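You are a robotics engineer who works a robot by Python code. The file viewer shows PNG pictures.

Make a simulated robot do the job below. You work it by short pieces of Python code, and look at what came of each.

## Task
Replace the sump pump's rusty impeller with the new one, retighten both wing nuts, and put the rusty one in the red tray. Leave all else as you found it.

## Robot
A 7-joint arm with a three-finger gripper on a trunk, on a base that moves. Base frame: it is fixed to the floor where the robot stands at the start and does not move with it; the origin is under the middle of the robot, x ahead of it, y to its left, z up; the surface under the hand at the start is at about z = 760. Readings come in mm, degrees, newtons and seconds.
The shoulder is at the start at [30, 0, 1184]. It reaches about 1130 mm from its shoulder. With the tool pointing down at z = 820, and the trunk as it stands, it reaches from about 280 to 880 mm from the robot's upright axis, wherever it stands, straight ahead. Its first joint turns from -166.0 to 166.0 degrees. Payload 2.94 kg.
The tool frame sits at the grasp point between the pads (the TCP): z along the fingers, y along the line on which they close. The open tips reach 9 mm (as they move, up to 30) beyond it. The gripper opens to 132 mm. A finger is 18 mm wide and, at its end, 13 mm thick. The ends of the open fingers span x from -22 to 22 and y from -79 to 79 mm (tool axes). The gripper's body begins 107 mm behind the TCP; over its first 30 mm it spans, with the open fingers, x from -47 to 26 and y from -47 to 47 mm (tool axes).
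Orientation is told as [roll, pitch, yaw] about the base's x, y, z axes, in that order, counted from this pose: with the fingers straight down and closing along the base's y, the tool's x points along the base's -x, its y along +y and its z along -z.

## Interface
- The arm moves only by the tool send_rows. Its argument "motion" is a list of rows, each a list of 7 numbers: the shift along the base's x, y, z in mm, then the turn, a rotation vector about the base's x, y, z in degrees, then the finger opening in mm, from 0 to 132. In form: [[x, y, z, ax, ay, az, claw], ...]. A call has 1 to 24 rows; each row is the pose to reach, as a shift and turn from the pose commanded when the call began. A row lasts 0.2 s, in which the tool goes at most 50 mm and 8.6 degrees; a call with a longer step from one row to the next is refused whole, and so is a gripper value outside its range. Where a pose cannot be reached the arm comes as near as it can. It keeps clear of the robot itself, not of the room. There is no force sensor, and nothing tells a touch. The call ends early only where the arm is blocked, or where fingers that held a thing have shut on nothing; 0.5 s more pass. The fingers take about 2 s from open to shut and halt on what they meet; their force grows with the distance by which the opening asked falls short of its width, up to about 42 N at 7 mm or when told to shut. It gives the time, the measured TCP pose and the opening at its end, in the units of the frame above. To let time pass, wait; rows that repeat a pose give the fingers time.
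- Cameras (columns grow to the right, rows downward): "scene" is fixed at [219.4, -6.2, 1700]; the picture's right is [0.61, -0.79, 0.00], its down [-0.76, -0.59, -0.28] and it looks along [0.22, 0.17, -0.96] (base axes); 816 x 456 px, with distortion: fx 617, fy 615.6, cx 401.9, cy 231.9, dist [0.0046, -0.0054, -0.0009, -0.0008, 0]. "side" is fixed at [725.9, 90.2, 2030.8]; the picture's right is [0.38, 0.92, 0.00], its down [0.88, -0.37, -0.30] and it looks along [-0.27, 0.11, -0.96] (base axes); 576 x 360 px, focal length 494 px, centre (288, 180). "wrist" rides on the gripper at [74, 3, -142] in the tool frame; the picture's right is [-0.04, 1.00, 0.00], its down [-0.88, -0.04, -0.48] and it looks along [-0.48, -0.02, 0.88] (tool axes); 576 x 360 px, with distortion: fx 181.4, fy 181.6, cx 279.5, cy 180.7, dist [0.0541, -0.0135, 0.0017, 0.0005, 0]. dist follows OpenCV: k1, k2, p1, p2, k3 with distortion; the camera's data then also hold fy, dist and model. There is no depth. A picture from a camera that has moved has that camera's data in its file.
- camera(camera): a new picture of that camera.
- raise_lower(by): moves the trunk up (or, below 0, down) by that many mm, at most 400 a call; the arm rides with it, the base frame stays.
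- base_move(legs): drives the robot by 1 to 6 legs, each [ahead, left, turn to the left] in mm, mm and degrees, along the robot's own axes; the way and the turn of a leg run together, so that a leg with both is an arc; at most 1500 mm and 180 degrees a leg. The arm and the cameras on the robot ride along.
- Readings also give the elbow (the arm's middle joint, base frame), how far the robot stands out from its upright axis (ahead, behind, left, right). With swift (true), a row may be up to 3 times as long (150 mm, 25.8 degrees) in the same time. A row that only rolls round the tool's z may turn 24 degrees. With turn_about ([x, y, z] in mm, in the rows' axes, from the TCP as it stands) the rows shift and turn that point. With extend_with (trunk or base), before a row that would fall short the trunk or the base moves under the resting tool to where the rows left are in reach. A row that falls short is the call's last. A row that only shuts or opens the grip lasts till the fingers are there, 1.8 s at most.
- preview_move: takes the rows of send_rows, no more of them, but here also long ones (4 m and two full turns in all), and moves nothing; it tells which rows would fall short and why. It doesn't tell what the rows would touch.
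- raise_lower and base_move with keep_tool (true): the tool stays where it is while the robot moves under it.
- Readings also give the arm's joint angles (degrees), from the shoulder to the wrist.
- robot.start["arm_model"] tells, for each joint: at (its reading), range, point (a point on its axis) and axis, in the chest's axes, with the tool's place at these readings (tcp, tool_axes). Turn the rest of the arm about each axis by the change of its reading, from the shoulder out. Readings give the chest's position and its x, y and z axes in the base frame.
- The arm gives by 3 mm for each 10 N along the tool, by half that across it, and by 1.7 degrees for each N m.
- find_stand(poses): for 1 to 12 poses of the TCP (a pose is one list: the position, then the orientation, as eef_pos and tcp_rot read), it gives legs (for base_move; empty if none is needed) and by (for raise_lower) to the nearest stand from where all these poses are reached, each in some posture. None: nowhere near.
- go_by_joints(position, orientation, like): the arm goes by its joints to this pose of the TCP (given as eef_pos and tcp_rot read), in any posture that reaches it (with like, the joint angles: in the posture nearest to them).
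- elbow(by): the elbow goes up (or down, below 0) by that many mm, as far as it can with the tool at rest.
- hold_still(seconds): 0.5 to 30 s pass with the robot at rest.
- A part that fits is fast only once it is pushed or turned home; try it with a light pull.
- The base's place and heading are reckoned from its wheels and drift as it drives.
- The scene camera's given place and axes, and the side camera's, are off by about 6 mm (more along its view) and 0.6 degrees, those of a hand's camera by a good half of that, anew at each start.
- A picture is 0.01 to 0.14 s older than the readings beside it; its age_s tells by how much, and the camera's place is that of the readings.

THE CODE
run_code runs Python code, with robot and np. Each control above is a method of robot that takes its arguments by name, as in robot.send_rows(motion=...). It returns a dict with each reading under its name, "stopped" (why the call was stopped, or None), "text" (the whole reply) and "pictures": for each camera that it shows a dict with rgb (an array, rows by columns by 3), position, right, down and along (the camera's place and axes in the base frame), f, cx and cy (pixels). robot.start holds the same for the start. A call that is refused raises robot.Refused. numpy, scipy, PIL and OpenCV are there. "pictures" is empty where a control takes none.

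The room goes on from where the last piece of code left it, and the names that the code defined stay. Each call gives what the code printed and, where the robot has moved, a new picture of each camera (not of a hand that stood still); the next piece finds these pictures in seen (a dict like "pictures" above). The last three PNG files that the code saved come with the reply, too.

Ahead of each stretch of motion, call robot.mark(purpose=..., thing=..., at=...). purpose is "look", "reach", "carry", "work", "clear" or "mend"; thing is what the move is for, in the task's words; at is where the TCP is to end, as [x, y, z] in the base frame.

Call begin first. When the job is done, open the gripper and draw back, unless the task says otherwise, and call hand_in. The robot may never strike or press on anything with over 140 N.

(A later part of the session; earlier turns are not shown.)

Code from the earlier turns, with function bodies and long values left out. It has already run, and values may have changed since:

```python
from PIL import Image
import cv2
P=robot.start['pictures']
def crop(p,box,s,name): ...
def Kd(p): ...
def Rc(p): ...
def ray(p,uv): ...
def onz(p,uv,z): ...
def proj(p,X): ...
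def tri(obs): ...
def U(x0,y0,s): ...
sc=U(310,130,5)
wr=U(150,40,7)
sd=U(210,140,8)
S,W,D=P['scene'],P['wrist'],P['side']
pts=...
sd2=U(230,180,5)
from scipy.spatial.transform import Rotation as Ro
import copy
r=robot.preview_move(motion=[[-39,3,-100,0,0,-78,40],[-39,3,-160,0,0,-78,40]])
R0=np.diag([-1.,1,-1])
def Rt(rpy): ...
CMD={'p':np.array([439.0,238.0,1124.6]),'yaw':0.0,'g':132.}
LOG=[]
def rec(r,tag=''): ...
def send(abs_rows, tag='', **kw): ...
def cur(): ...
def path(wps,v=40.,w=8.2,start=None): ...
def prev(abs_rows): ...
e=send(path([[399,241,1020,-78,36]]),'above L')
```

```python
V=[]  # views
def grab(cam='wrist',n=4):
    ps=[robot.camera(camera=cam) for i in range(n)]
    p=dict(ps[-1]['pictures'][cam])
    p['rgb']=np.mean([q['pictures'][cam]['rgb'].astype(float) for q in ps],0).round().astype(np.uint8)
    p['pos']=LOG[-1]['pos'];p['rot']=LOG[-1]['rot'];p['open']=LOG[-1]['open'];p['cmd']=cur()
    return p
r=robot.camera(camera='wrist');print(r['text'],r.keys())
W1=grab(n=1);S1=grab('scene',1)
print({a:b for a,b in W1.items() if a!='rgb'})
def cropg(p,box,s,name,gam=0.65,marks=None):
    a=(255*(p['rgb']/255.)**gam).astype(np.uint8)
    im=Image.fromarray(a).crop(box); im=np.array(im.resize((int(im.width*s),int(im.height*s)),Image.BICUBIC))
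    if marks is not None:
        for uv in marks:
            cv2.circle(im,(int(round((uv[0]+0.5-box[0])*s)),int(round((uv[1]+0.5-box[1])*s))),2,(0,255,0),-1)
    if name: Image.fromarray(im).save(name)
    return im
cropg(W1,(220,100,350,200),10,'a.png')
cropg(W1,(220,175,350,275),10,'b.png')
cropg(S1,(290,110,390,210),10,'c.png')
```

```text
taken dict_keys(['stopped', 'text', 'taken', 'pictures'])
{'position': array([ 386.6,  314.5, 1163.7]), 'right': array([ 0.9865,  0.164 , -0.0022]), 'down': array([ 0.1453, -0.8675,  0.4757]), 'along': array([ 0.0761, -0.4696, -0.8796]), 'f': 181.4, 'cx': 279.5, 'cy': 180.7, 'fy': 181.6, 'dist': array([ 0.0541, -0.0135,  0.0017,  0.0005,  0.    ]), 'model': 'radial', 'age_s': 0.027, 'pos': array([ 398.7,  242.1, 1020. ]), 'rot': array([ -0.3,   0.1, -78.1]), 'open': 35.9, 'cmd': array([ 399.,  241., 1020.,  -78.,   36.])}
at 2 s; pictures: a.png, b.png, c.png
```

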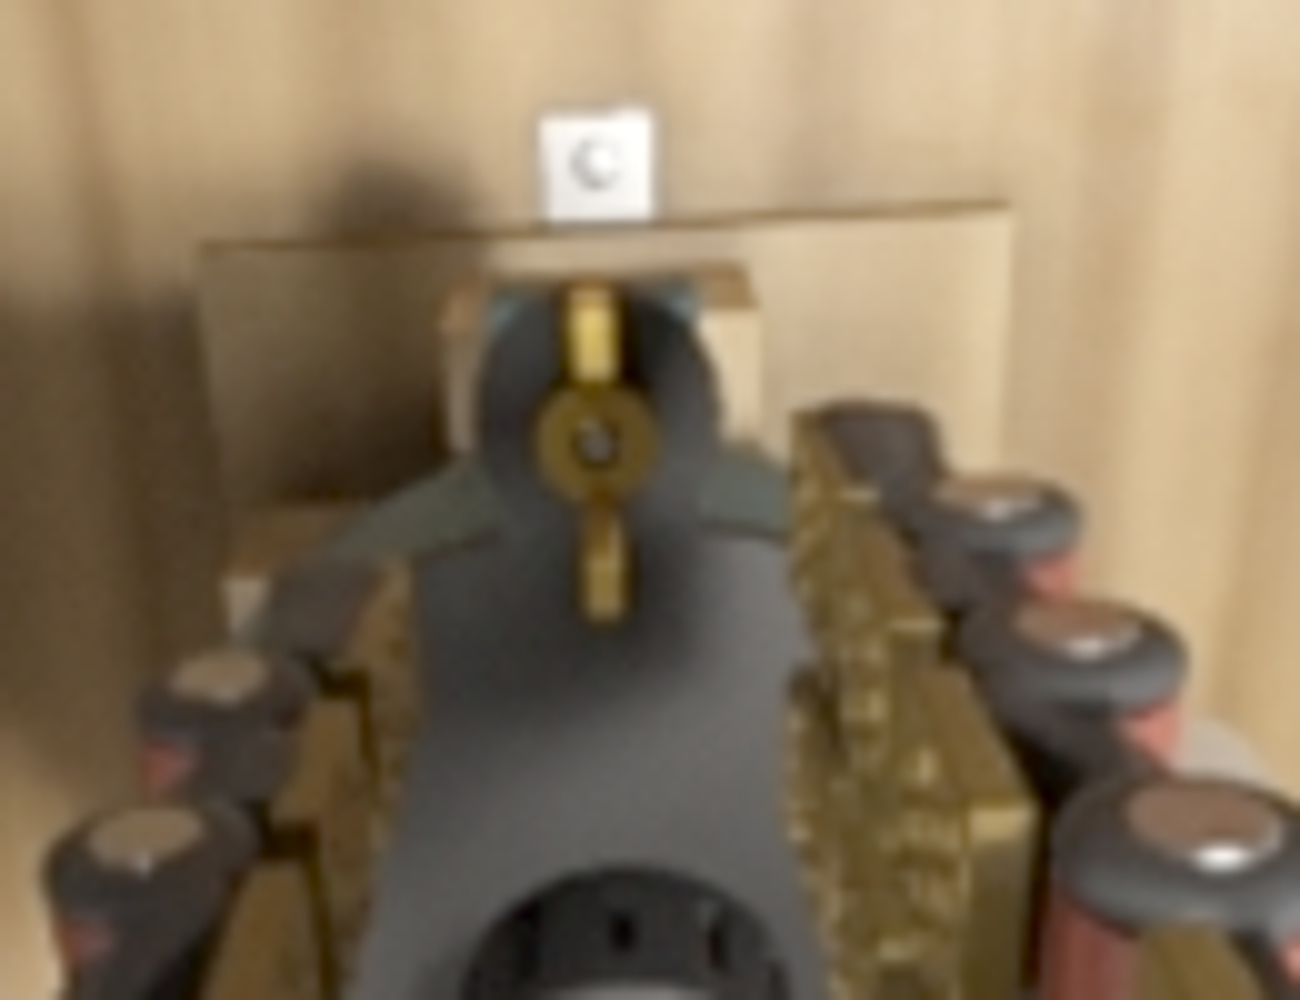

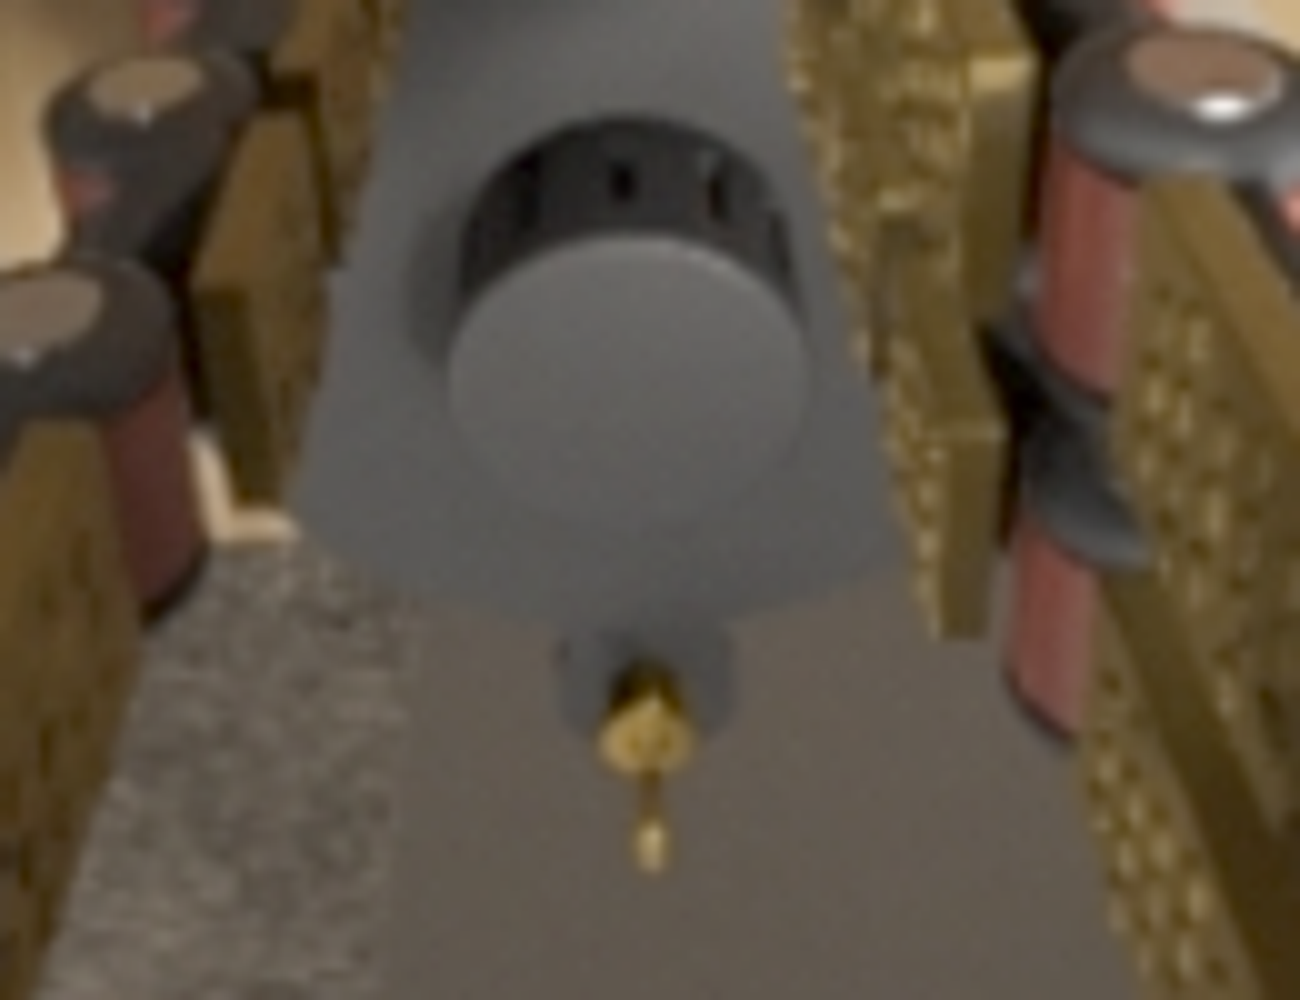

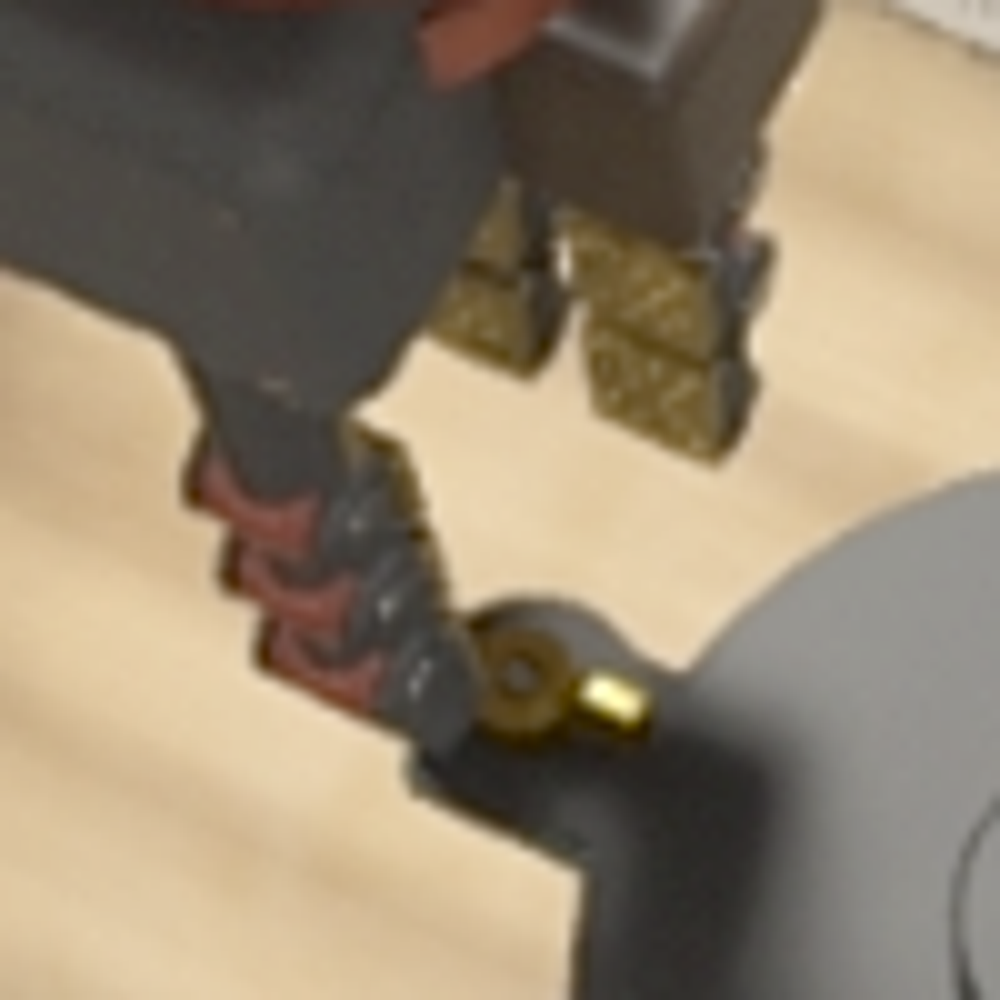

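```python
from scipy.optimize import least_squares
W0=dict(W);W0['pos']=np.array(robot.start['eef_pos']);W0['rot']=np.array(robot.start['tcp_rot']);W0['cam']='wrist'
S0=dict(S);S0['cam']='scene';D0=dict(D);D0['cam']='side';W1['cam']='wrist';S1['cam']='scene'
for p in (S0,D0): p['pos']=W0['pos'];p['rot']=W0['rot']
def grab(cam='wrist'):
    p=dict(robot.camera(camera=cam)['pictures'][cam]);p['cam']=cam
    p['pos']=LOG[-1]['pos'];p['rot']=LOG[-1]['rot'];p['open']=LOG[-1]['open'];p['cmd']=cur()
    return p
CAL={'wrist':np.zeros(6),'scene':np.zeros(6),'side':np.zeros(6)}
def C(p,cal=None):
    c=(cal or CAL)[p['cam']];q={k:v for k,v in p.items()}
    R=Rc(p);q['position']=np.array(p['position'])+R.T@c[:3]
    R2=Ro.from_rotvec(c[3:],degrees=True).as_matrix()@R
    q['right'],q['down'],q['along']=R2;return q
def T2B(p,x): return p['pos']+np.atleast_2d(x)@Rt(p['rot']).T
def B2T(p,X): return (np.array(X)-p['pos'])@Rt(p['rot'])
for p in (W0,W1): print(B2T(p,p['position']),(Rc(p)@Rt(p['rot'])).round(4).tolist())
cropg(W1,(340,0,576,340),4,'a.png',1)
cropg(S1,(340,0,640,200),4,'b.png',1)
cropg(W0,(190,135,420,305),6,'c.png',1)
```

```text
[  74.94999178    2.10022967 -143.17760917] [[-0.0431, 0.9991, -0.0019], [-0.879, -0.0389, -0.4754], [-0.475, -0.0188, 0.8798]]
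[  73.58981315    2.33744531 -143.5859873 ] [[-0.0429, 0.9991, -0.0031], [-0.878, -0.0392, -0.477], [-0.4767, -0.0178, 0.8789]]
at 2 s; pictures: a.png, b.png, c.png
```

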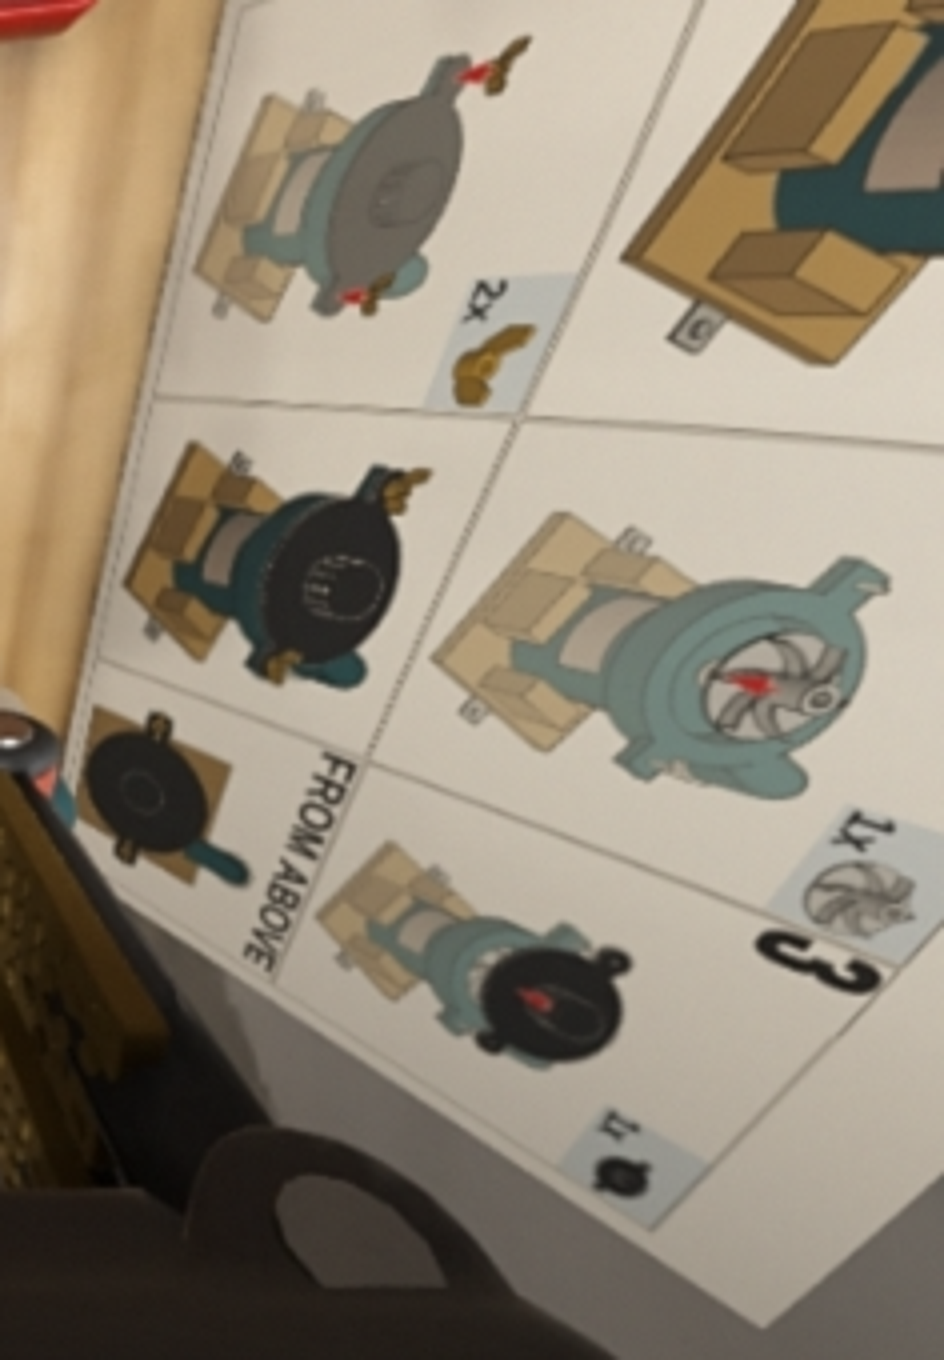

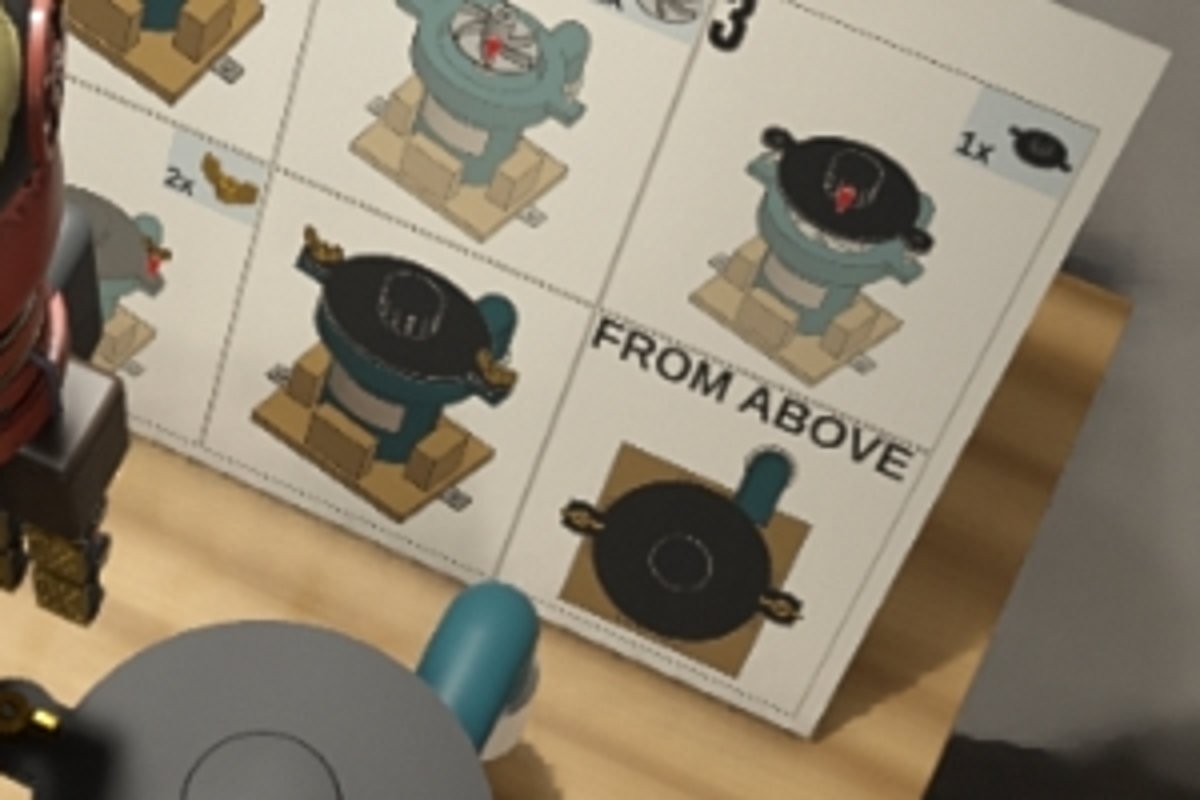

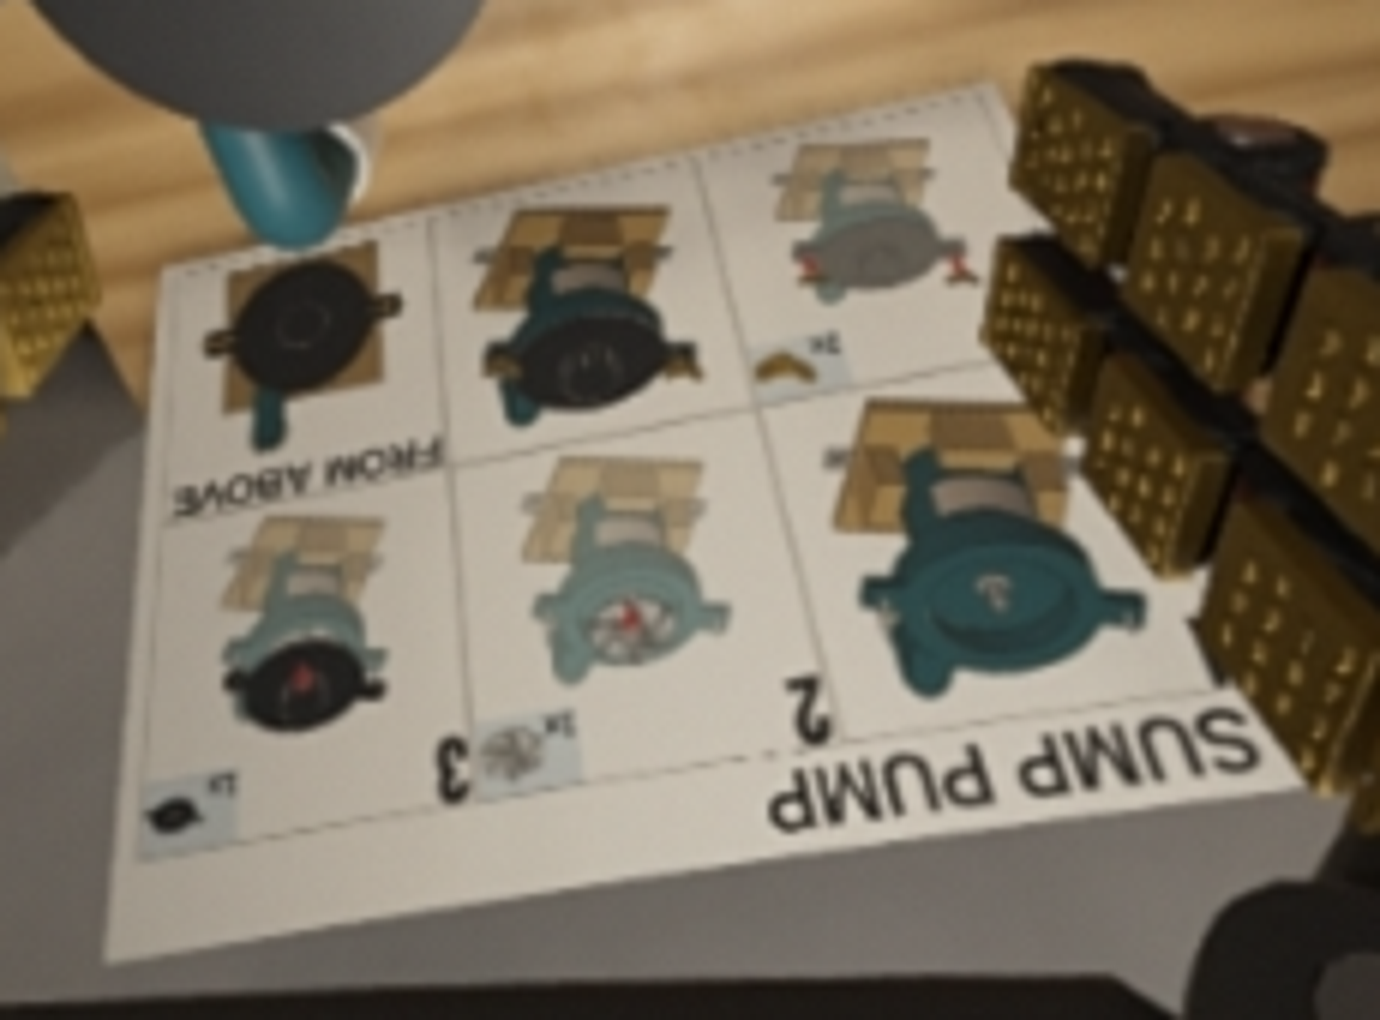

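```python
WV=[W0,W1]
def mount():
    t=np.mean([B2T(p,p['position']) for p in WV],0)
    R=Ro.from_matrix([Rc(p)@Rt(p['rot']) for p in WV]).mean().as_matrix()
    return t,R
def toolpose(p):
    t,R=mount(); Rtool=Rc(p).T@R
    return np.array(p['position'])-Rtool@t,Rtool
a1=U(220,100,10);b1=U(220,175,10);c1=U(290,110,10);a2=U(340,0,4);w0=U(190,135,6);f0=U(330,130,6);g0=U(70,150,6)
OBS={} # name -> list of (pic,uv,sigma)
for k,(a,b,c) in pts.items(): OBS[k]=[(S0,sc(*a),.4),(W0,wr(*b),.4),(D0,sd(*c),.4)]
OBS['nutL']+=[(W1,a1(598,442),.3),(S1,c1(522,678),.3)]
OBS['nutR']+=[(W1,b1(647,738),.3)]
OBS['knob']+=[(W1,b1(627,385),.8)]
OBS['bfl']=[(W0,wr(950,625),.5),(D0,sd(803,625),.5),(W1,a1(1010,210),.5)]
OBS['bnl']=[(W0,wr(825,92),.5),(S0,sc(115,672),.5),(W1,a1(200,248),.5)]
OBS['x1']=[(W1,a2(520,416),.4),(S1,a2(273,166),.4),(W0,w0(755,409),.4),(D0,sd2(680,386),.5)]
OBS['x2']=[(W1,a2(365,763),.4),(S1,a2(597,307),.4),(W0,w0(449,467),.4),(D0,sd2(451,554),.5)]
OBS['x3']=[(W1,a2(763,1329),.4),(S1,a2(1172,52),.4),(W0,w0(104,965),.4)]
OBS['x4']=[(W1,a2(652,1231),.4),(S1,a2(1099,130),.4),(W0,w0(139,861),.4),(D0,sd2(281,864),.5)]
OBS['x5']=[(W1,a2(155,396),.4),(S1,a2(201,443),.4),(W0,w0(694,160),.4),(D0,sd2(580,317),.5)]
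OBS['x6']=[(W1,a2(100,660),.4),(S1,a2(494,577),.4),(W0,w0(431,219),.4),(D0,sd2(366,467),.5)]
OBS['x7']=[(S1,a2(812,738),.4),(W0,w0(163,266),.4),(D0,sd2(122,625),.5)]
OBS['tc']=[(S0,(484,400),1),(W0,(128,46),1),(D0,(165,203),1)]
# finger obs: (pic, wristpic for pose, uv, finger centre x sign, edge sign, y, ztip key)
FO=[(W0,W0,f0(195,95),1,1,66.1,0),(W0,W0,f0(168,210),1,-1,66.1,0),(W0,W0,f0(165,268),-1,1,66.1,0),(W0,W0,f0(140,355),-1,-1,66.1,0),(W0,W0,g0(795,103),0,1,-66.1,0),(W0,W0,g0(820,210),0,-1,-66.1,0),
(W1,W1,a1(793,412),1,1,18,1),(W1,W1,a1(787,675),-1,1,18,1),(W1,W1,a1(410,560),0,1,-18,1),
(S1,W1,c1(718,465),-1,-1,18,1),(S1,W1,c1(595,415),-1,1,18,1),(S1,W1,c1(530,380),1,-1,18,1)]
def BA():
    names=list(OBS); X0=np.array([tri([(p,uv) for p,uv,s in OBS[k]])[0] for k in names])
    tp=[toolpose(f[1]) for f in FO]
    def res(x):
        cal={'wrist':x[:6],'scene':x[6:12],'side':x[12:18]};fc,hw,dy,z0,z1=x[18:23];X=x[23:].reshape(-1,3)
        r=[x[:6]/[2,2,3,.3,.3,.3],x[6:12]/[5,5,8,.5,.5,.5],x[12:18]/[5,5,8,.5,.5,.5],[(fc-13)/.7,(hw-8.5)/1,dy/.7,(z0-9)/.7,(z1-28)/4]]
        cc={}
        def g(p):
            if id(p) not in cc: cc[id(p)]=C(p,cal)
            return cc[id(p)]
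        for k,Xk in zip(names,X):
            for p,uv,s in OBS[k]: r.append((proj(g(p),Xk)[0]-uv)/s)
        for (p,pw,uv,a,b,y,zk),(t,R) in zip(FO,tp):
            r.append((proj(g(p),t+R@np.array([a*fc+b*hw,y+np.sign(y)*dy,(z0,z1)[zk]]))[0]-uv)/.6)
        return np.concatenate(r)
    s=least_squares(res,np.r_[np.zeros(18),13,8.5,0,9,28,X0.ravel()],loss='soft_l1')
    x=s.x;sd_=np.sqrt(np.diag(np.linalg.inv(s.jac.T@s.jac)))
    CAL.update({'wrist':x[:6],'scene':x[6:12],'side':x[12:18]})
    print('rms',np.sqrt(np.mean(s.fun**2)),{k:v.round(2) for k,v in CAL.items()},sd_[:6].round(2),'finger',x[18:23].round(2),sd_[18:23].round(2))
    out=dict(zip(names,x[23:].reshape(-1,3)))
    for i,k in enumerate(names): print(k,out[k].round(1),sd_[23+3*i:26+3*i].round(1))
    print(s.fun[-2*len(FO):].round(1))
    return out
np.set_printoptions(suppress=True,linewidth=150)
X=BA()
for p in WV:
    t,R=toolpose(p);print(t,Ro.from_matrix(R@R0).as_euler('xyz',degrees=True))
```

```text
rms 0.7013247780607258 {'wrist': array([ 0.1 , -2.01, 10.75,  0.78, -0.06, -0.1 ]), 'scene': array([-6.99, -1.54,  1.35,  0.27,  0.1 ,  0.13]), 'side': array([ 1.84, -0.78,  3.63,  0.04,  0.21, -0.13])} [0.45 0.59 1.1  0.11 0.12 0.15] finger [12.9   8.32  0.09  8.69 29.09] [0.25 0.26 0.31 0.78 1.37]
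nutL [398.1 242.8 935.9] [0.3 0.4 1.6]
nutR [436.7  61.8 935.8] [0.7 1.1 1.6]
knob [417.  152.5 955.7] [0.6 0.7 1.8]
Lout [394.9 257.8 943.1] [0.5 0.6 2.5]
Lin [401.3 227.8 944.7] [0.6 0.7 2.5]
Rin [433.8  77.  943.7] [0.7 1.  1.9]
Rout [439.7  47.3 944.5] [0.8 1.2 1.9]
bfl [481.7 250.8 768.7] [1.  0.9 4.4]
bnl [318.5 216.5 767.2] [0.9 0.8 3.2]
x1 [639.2 318.8 886.2] [1.9 1.2 2.8]
x2 [665.8 188.  885.8] [1.6 1.  2.3]
x3 [ 773.5   65.  1025. ] [2.2 1.6 1.8]
x4 [756.4  71.  998.2] [2.  1.6 1.8]
x5 [577.1 306.9 771.3] [1.4 0.8 3.6]
x6 [603.7 175.8 771.4] [1.6 1.1 3.8]
x7 [629.   34.5 761.3] [1.7 1.7 3.6]
tc [296.8 -88.1 755.4] [1.9 2.7 5.1]
[-0.9 -0.3  0.7 -0.4 -1.5 -0.4  0.6  2.5 -0.7  0.3  0.3 -1.2 -0.3 -0.1  0.3 -0.9 -0.3  0.3 -0.8  0.  -0.2 -0.7 -0.4  0.1]
[ 438.18391344  237.79482926 1124.31659639] [-0.2323516   0.15600373 -0.00523585]
[ 399.07195339  241.33825514 1020.27273313] [ -0.26765344   0.04400249 -78.09469804]
at 2 s; pictures: none, as the robot has not moved
```

```python
from scipy.ndimage import map_coordinates,gaussian_filter1d
def circ(c,r,an): 
    an=np.radians(np.array(an,float));return np.array(c)+r*np.c_[np.cos(an),np.sin(an),0*an]
def edges(p,c,r,ans,w=2.5,th=4):
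    q=C(p);out=[]
    im=p['rgb'].astype(float)
    for a in ans:
        u0,u1,u2=proj(q,circ(c,r,[a,a+1,a-1]));t=u1-u2;n=np.array([-t[1],t[0]])/np.linalg.norm(t)
        s=np.arange(-w,w+.01,.1);uv=u0+s[:,None]*n
        prof=np.array([map_coordinates(im[...,k],[uv[:,1],uv[:,0]],order=1) for k in range(3)])
        g=np.linalg.norm(gaussian_filter1d(prof,5,axis=1,order=1,mode='nearest'),axis=0)*10
        i=g.argmax()
        if 2<i<len(s)-3 and g[i]>th: out.append(uv[i])
    return out
def fitcirc(views,c,r,fixz=False,fixr=False,ws=(3,2,1.2),th=4):
    c=np.array(c,float);z0=c[2];r0=r
    for w in ws:
        E=[(p,edges(p,c,r,ans,w,th)) for p,ans in views]
        rs=[ray(C(p),uv) for p,es in E for uv in es];O=np.array([a for a,b in rs]);Vv=np.array([b for a,b in rs])
        def res(x):
            Y=O+Vv*((x[2]-O[:,2])/Vv[:,2])[:,None]
            return np.r_[np.linalg.norm(Y[:,:2]-x[:2],axis=1)-x[3],(x[2]-z0)*(1e3 if fixz else 0),(x[3]-r0)*(1e3 if fixr else 0)]
        s=least_squares(res,np.r_[c,r],loss='soft_l1',f_scale=.3);c=s.x[:3];r=s.x[3]
    print('circle',c.round(2),round(r,2),'n',[len(e) for p,e in E],'mad',np.median(abs(s.fun)).round(2))
    return c,r
A=[a for a in range(0,360,4) if abs((a-102+90)%180-90)>20]
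cc,cr=fitcirc([(W0,A),(S0,[a for a in A if a<90 or a>300]),(D0,[a for a in A if 100<a<280]),(W1,[80,82,84,86,118,120,122,124,250,255,260,300,305,310])],[417.4,152.3,922],75)
kc,kr=fitcirc([(W0,range(0,360,10)),(S0,range(0,360,10)),(W1,range(0,360,10))],[417.4,152.3,956],23)
an=range(0,360,6)
cropg(S0,(310,130,510,330),5,'a.png',marks=np.r_[proj(C(S0),circ(cc,cr,an)),proj(C(S0),circ(kc,kr,an))])
mk=np.r_[circ(cc,cr,an),circ(kc,kr,an),circ([*X['nutL'][:2],cc[2]],15,range(0,360,15)),circ(X['nutL'],7.5,range(0,360,30)),circ([*X['nutR'][:2],cc[2]],15,range(0,360,15))]
cropg(W1,(220,110,350,275),7,'b.png',marks=proj(C(W1),mk))
cropg(W0,(150,40,320,190),7,'c.png',marks=proj(C(W0),mk))
```

```text
circle [417.61 152.16 924.83] 77.33 n [70, 35, 35, 10] mad 0.27
circle [417.79 152.42 956.9 ] 25.31 n [36, 35, 22] mad 0.29
at 2 s; pictures: a.png, b.png, c.png
```

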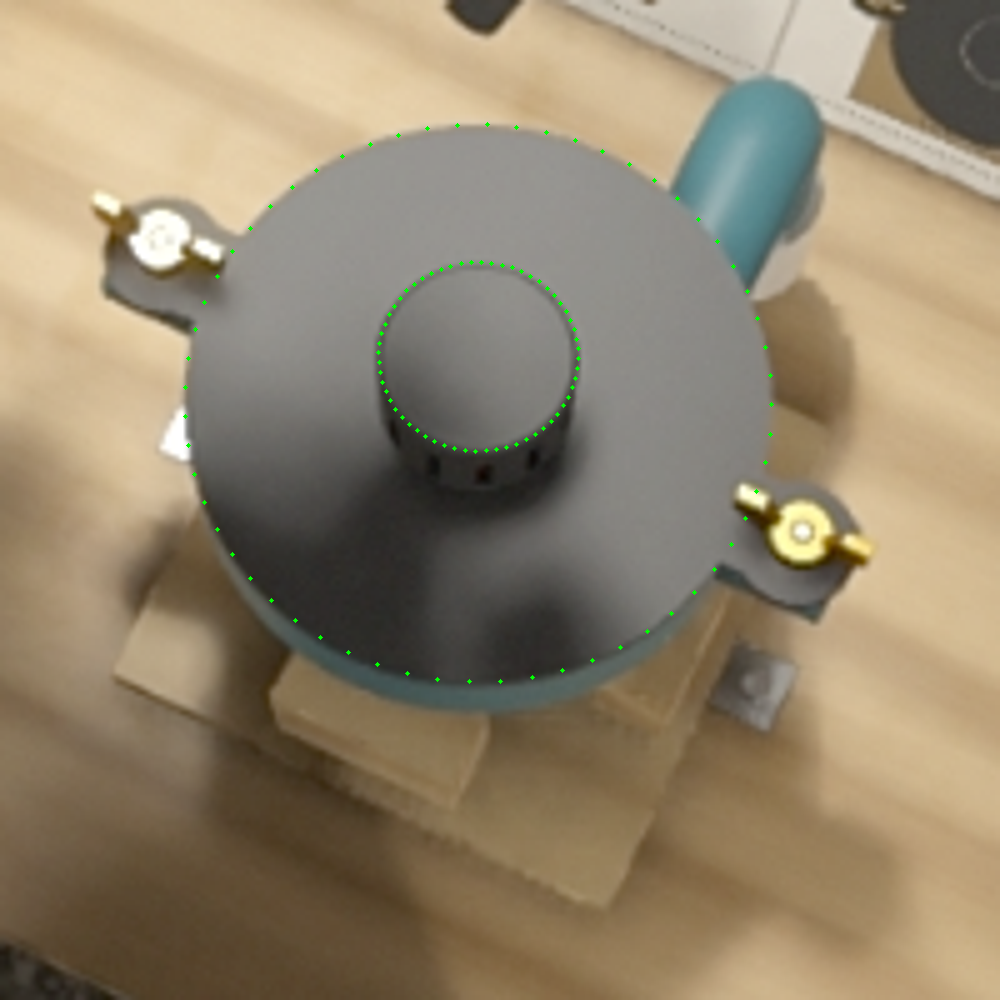

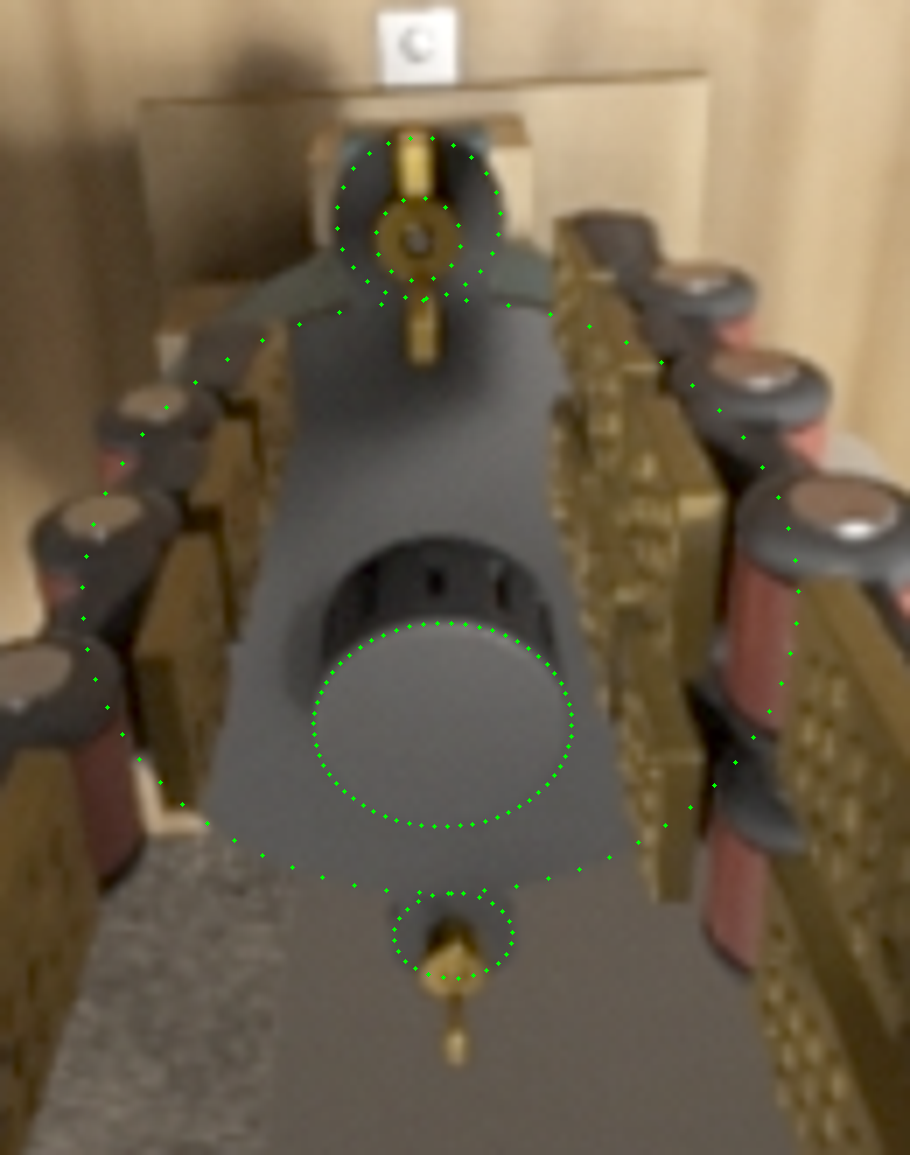

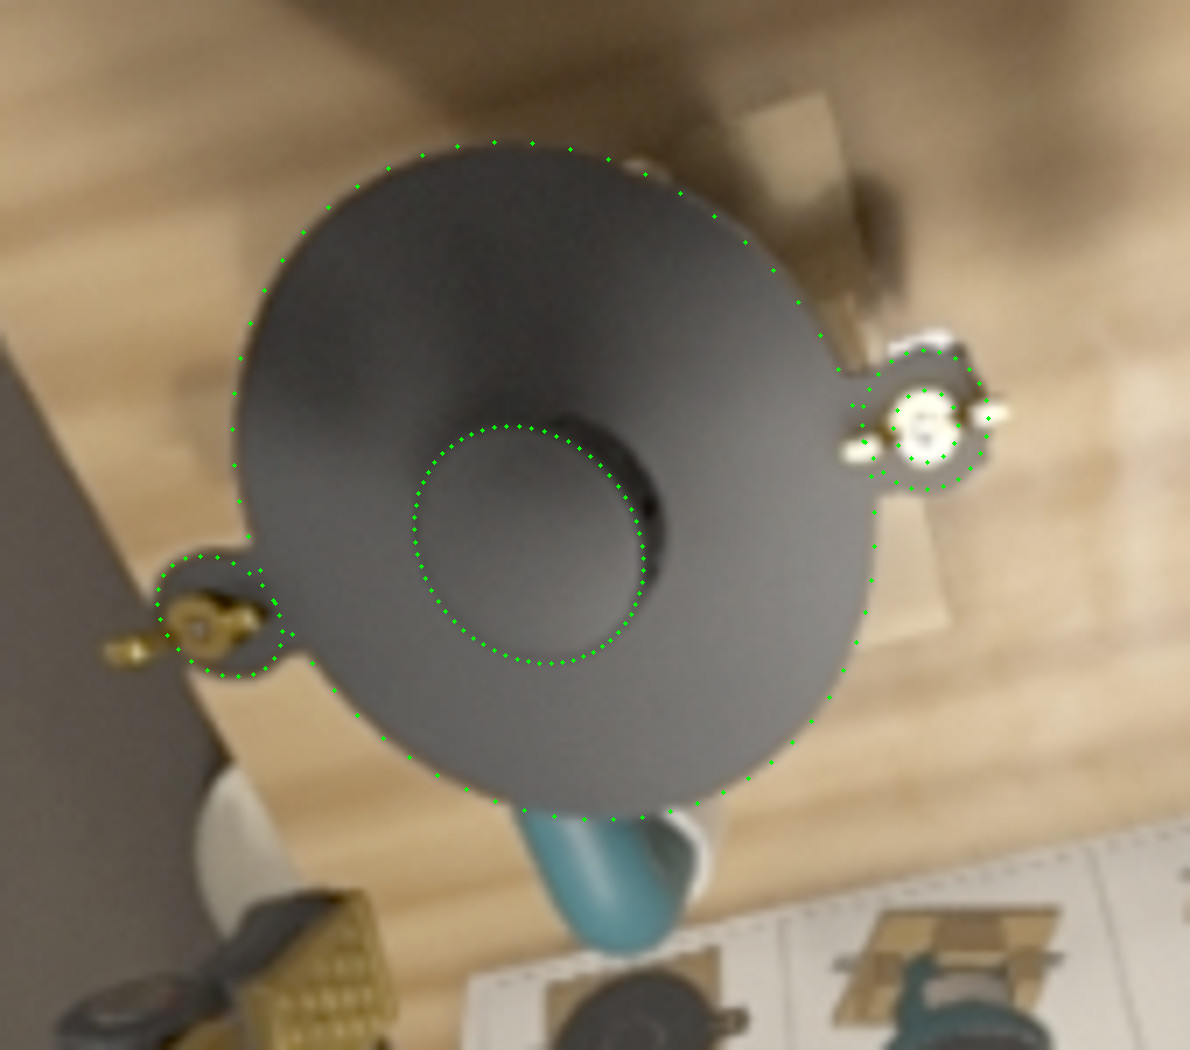

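```python
NL=np.array([398.2,242.6]);ZN=958.0
robot.mark(purpose='reach',thing='left wing nut',at=[*NL,ZN])
e=send([[*NL,995,-78,34],[*NL,974,-78,32],[*NL,963,-78,30],[*NL,ZN,-78,30],[*NL,ZN,-78,0]],'grip L')
def look(box=(230,115,340,215),s=10,name='a.png',marks=None):
    p=grab();WV.append(p);t,R=toolpose(p)
    print('view',len(WV)-1,'tool',t.round(2),Ro.from_matrix(R@R0).as_euler('xyz',degrees=True).round(2),'d',(t-CMD['p']).round(2))
    if name: cropg(p,box,s,name,marks=None if marks is None else proj(C(p),marks))
    return p
W2=look(marks=circ(X['nutL'],7.5,range(0,360,30)))
S2=grab('scene');cropg(S2,(290,110,390,210),10,'b.png')
```

```text
1 grip L t 4.9 cmd [398.2 242.6 958. ] -78.0 0.0 | pos [397.2, 242.3, 959.1] [-0.2, 0.2, -78.1] open 13.6 q [-33.3, 5.7, 30.4, 113.0, 0.3, 30.8, 111.2] stop None
view 2 tool [397.95 242.26 958.73] [ -0.29   0.11 -78.18] d [-0.25 -0.34  0.73]
at 5 s; pictures: scene, wrist, side, a.png, b.png
```

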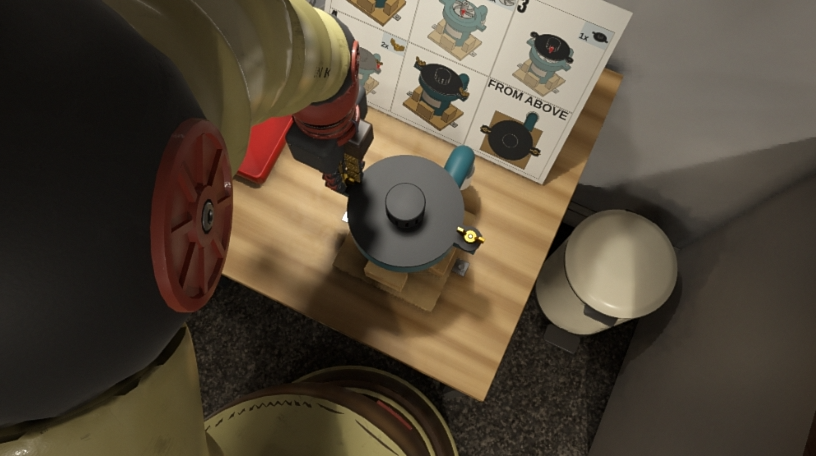

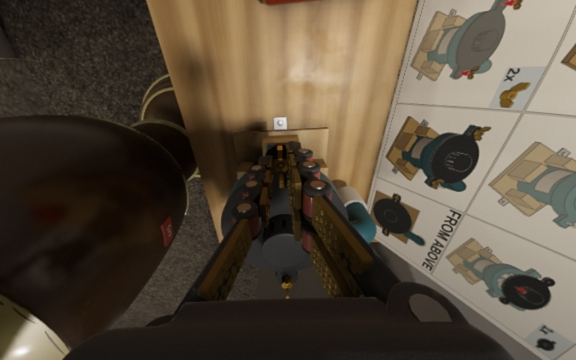

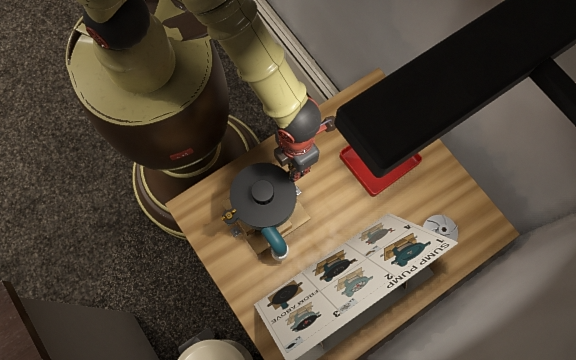

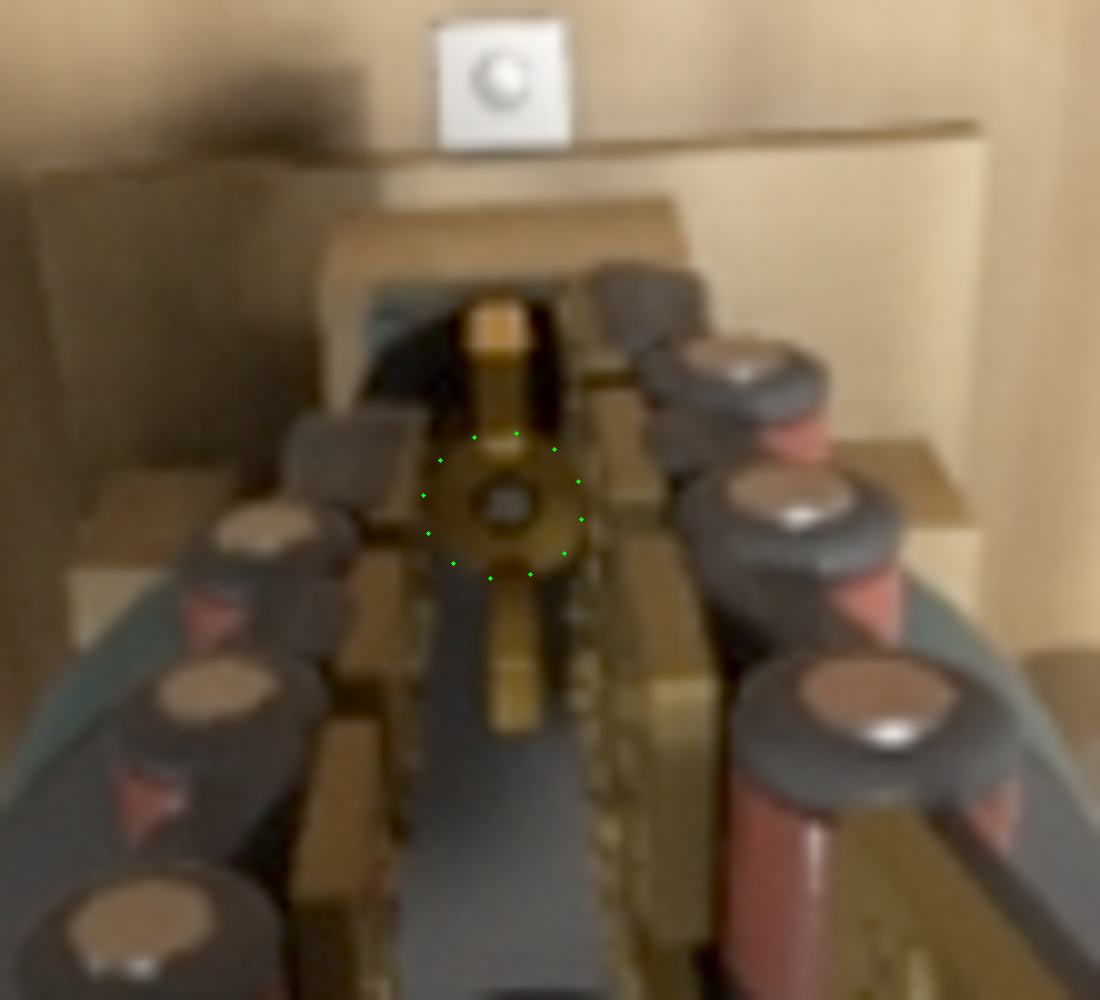

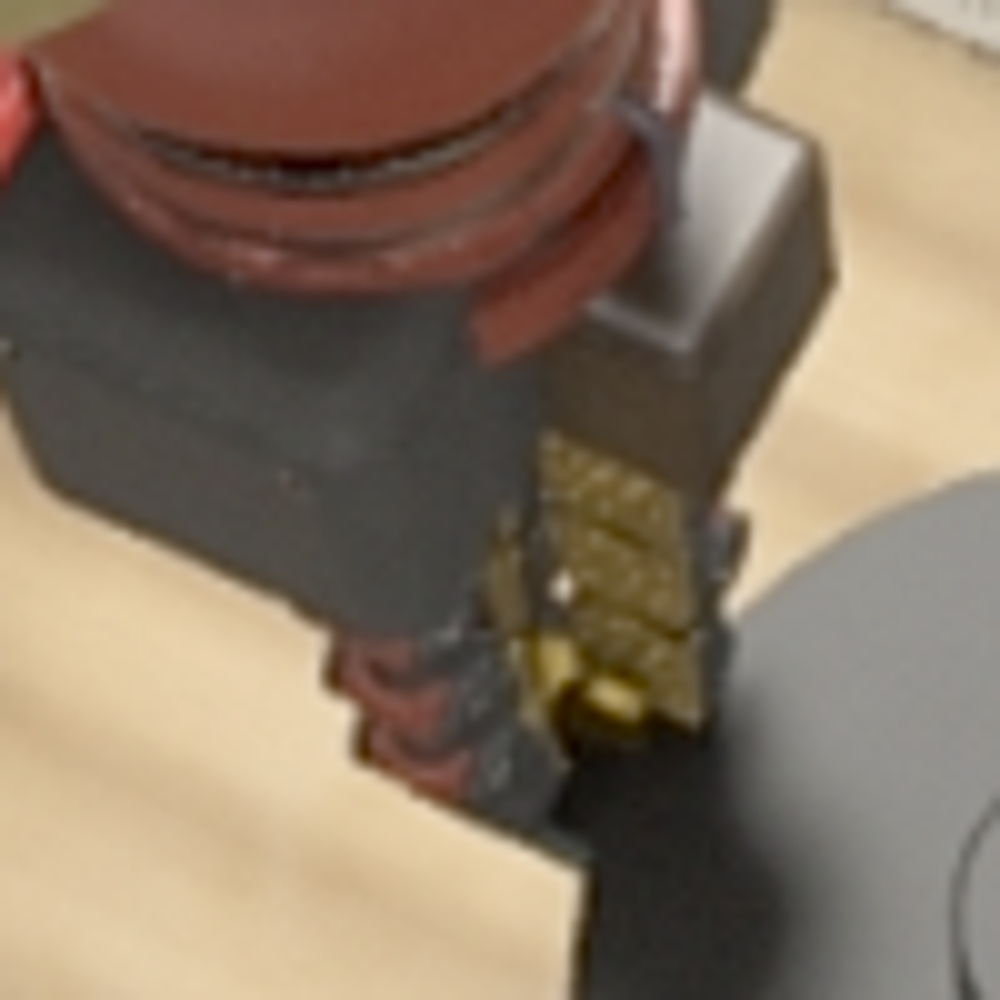

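```python
def turn(to,dz=0.,step=22.,g=None,start=None):
    a=cur() if start is None else np.array(start,float)
    d=to-a[3]; n=int(np.ceil(abs(d)/step))+1
    w=np.ones(n);w[0]=w[-1]=.5; s=np.cumsum(w)/w.sum()
    return [np.array([a[0],a[1],a[2]+dz*k,a[3]+d*k,a[4] if g is None else g]) for k in s]
robot.mark(purpose='work',thing='left wing nut',at=[*NL,ZN+1])
try:
    e=send(turn(196,1.0),'unscrew L1')
except robot.Refused as ex:
    print('refused',ex); e=send(turn(196,0),'unscrew L1')
W3=look(marks=circ(X['nutL'],7.5,range(0,360,30)))
S3=grab('scene');cropg(S3,(290,110,390,210),10,'b.png')
```

```text
2 unscrew L1 t 8.1 cmd [398.2 242.6 959. ] 196.0 0.0 | pos [397.3, 243.3, 960.2] [-0.4, 0.1, -164.1] open 13.4 q [-33.2, 4.5, 31.8, 112.4, 0.7, 30.8, -163.3] stop None
view 3 tool [396.92 242.9  958.97] [  -0.3     0.14 -164.06] d [-1.28  0.3  -0.03]
at 8 s; pictures: scene, wrist, side, a.png, b.png
```

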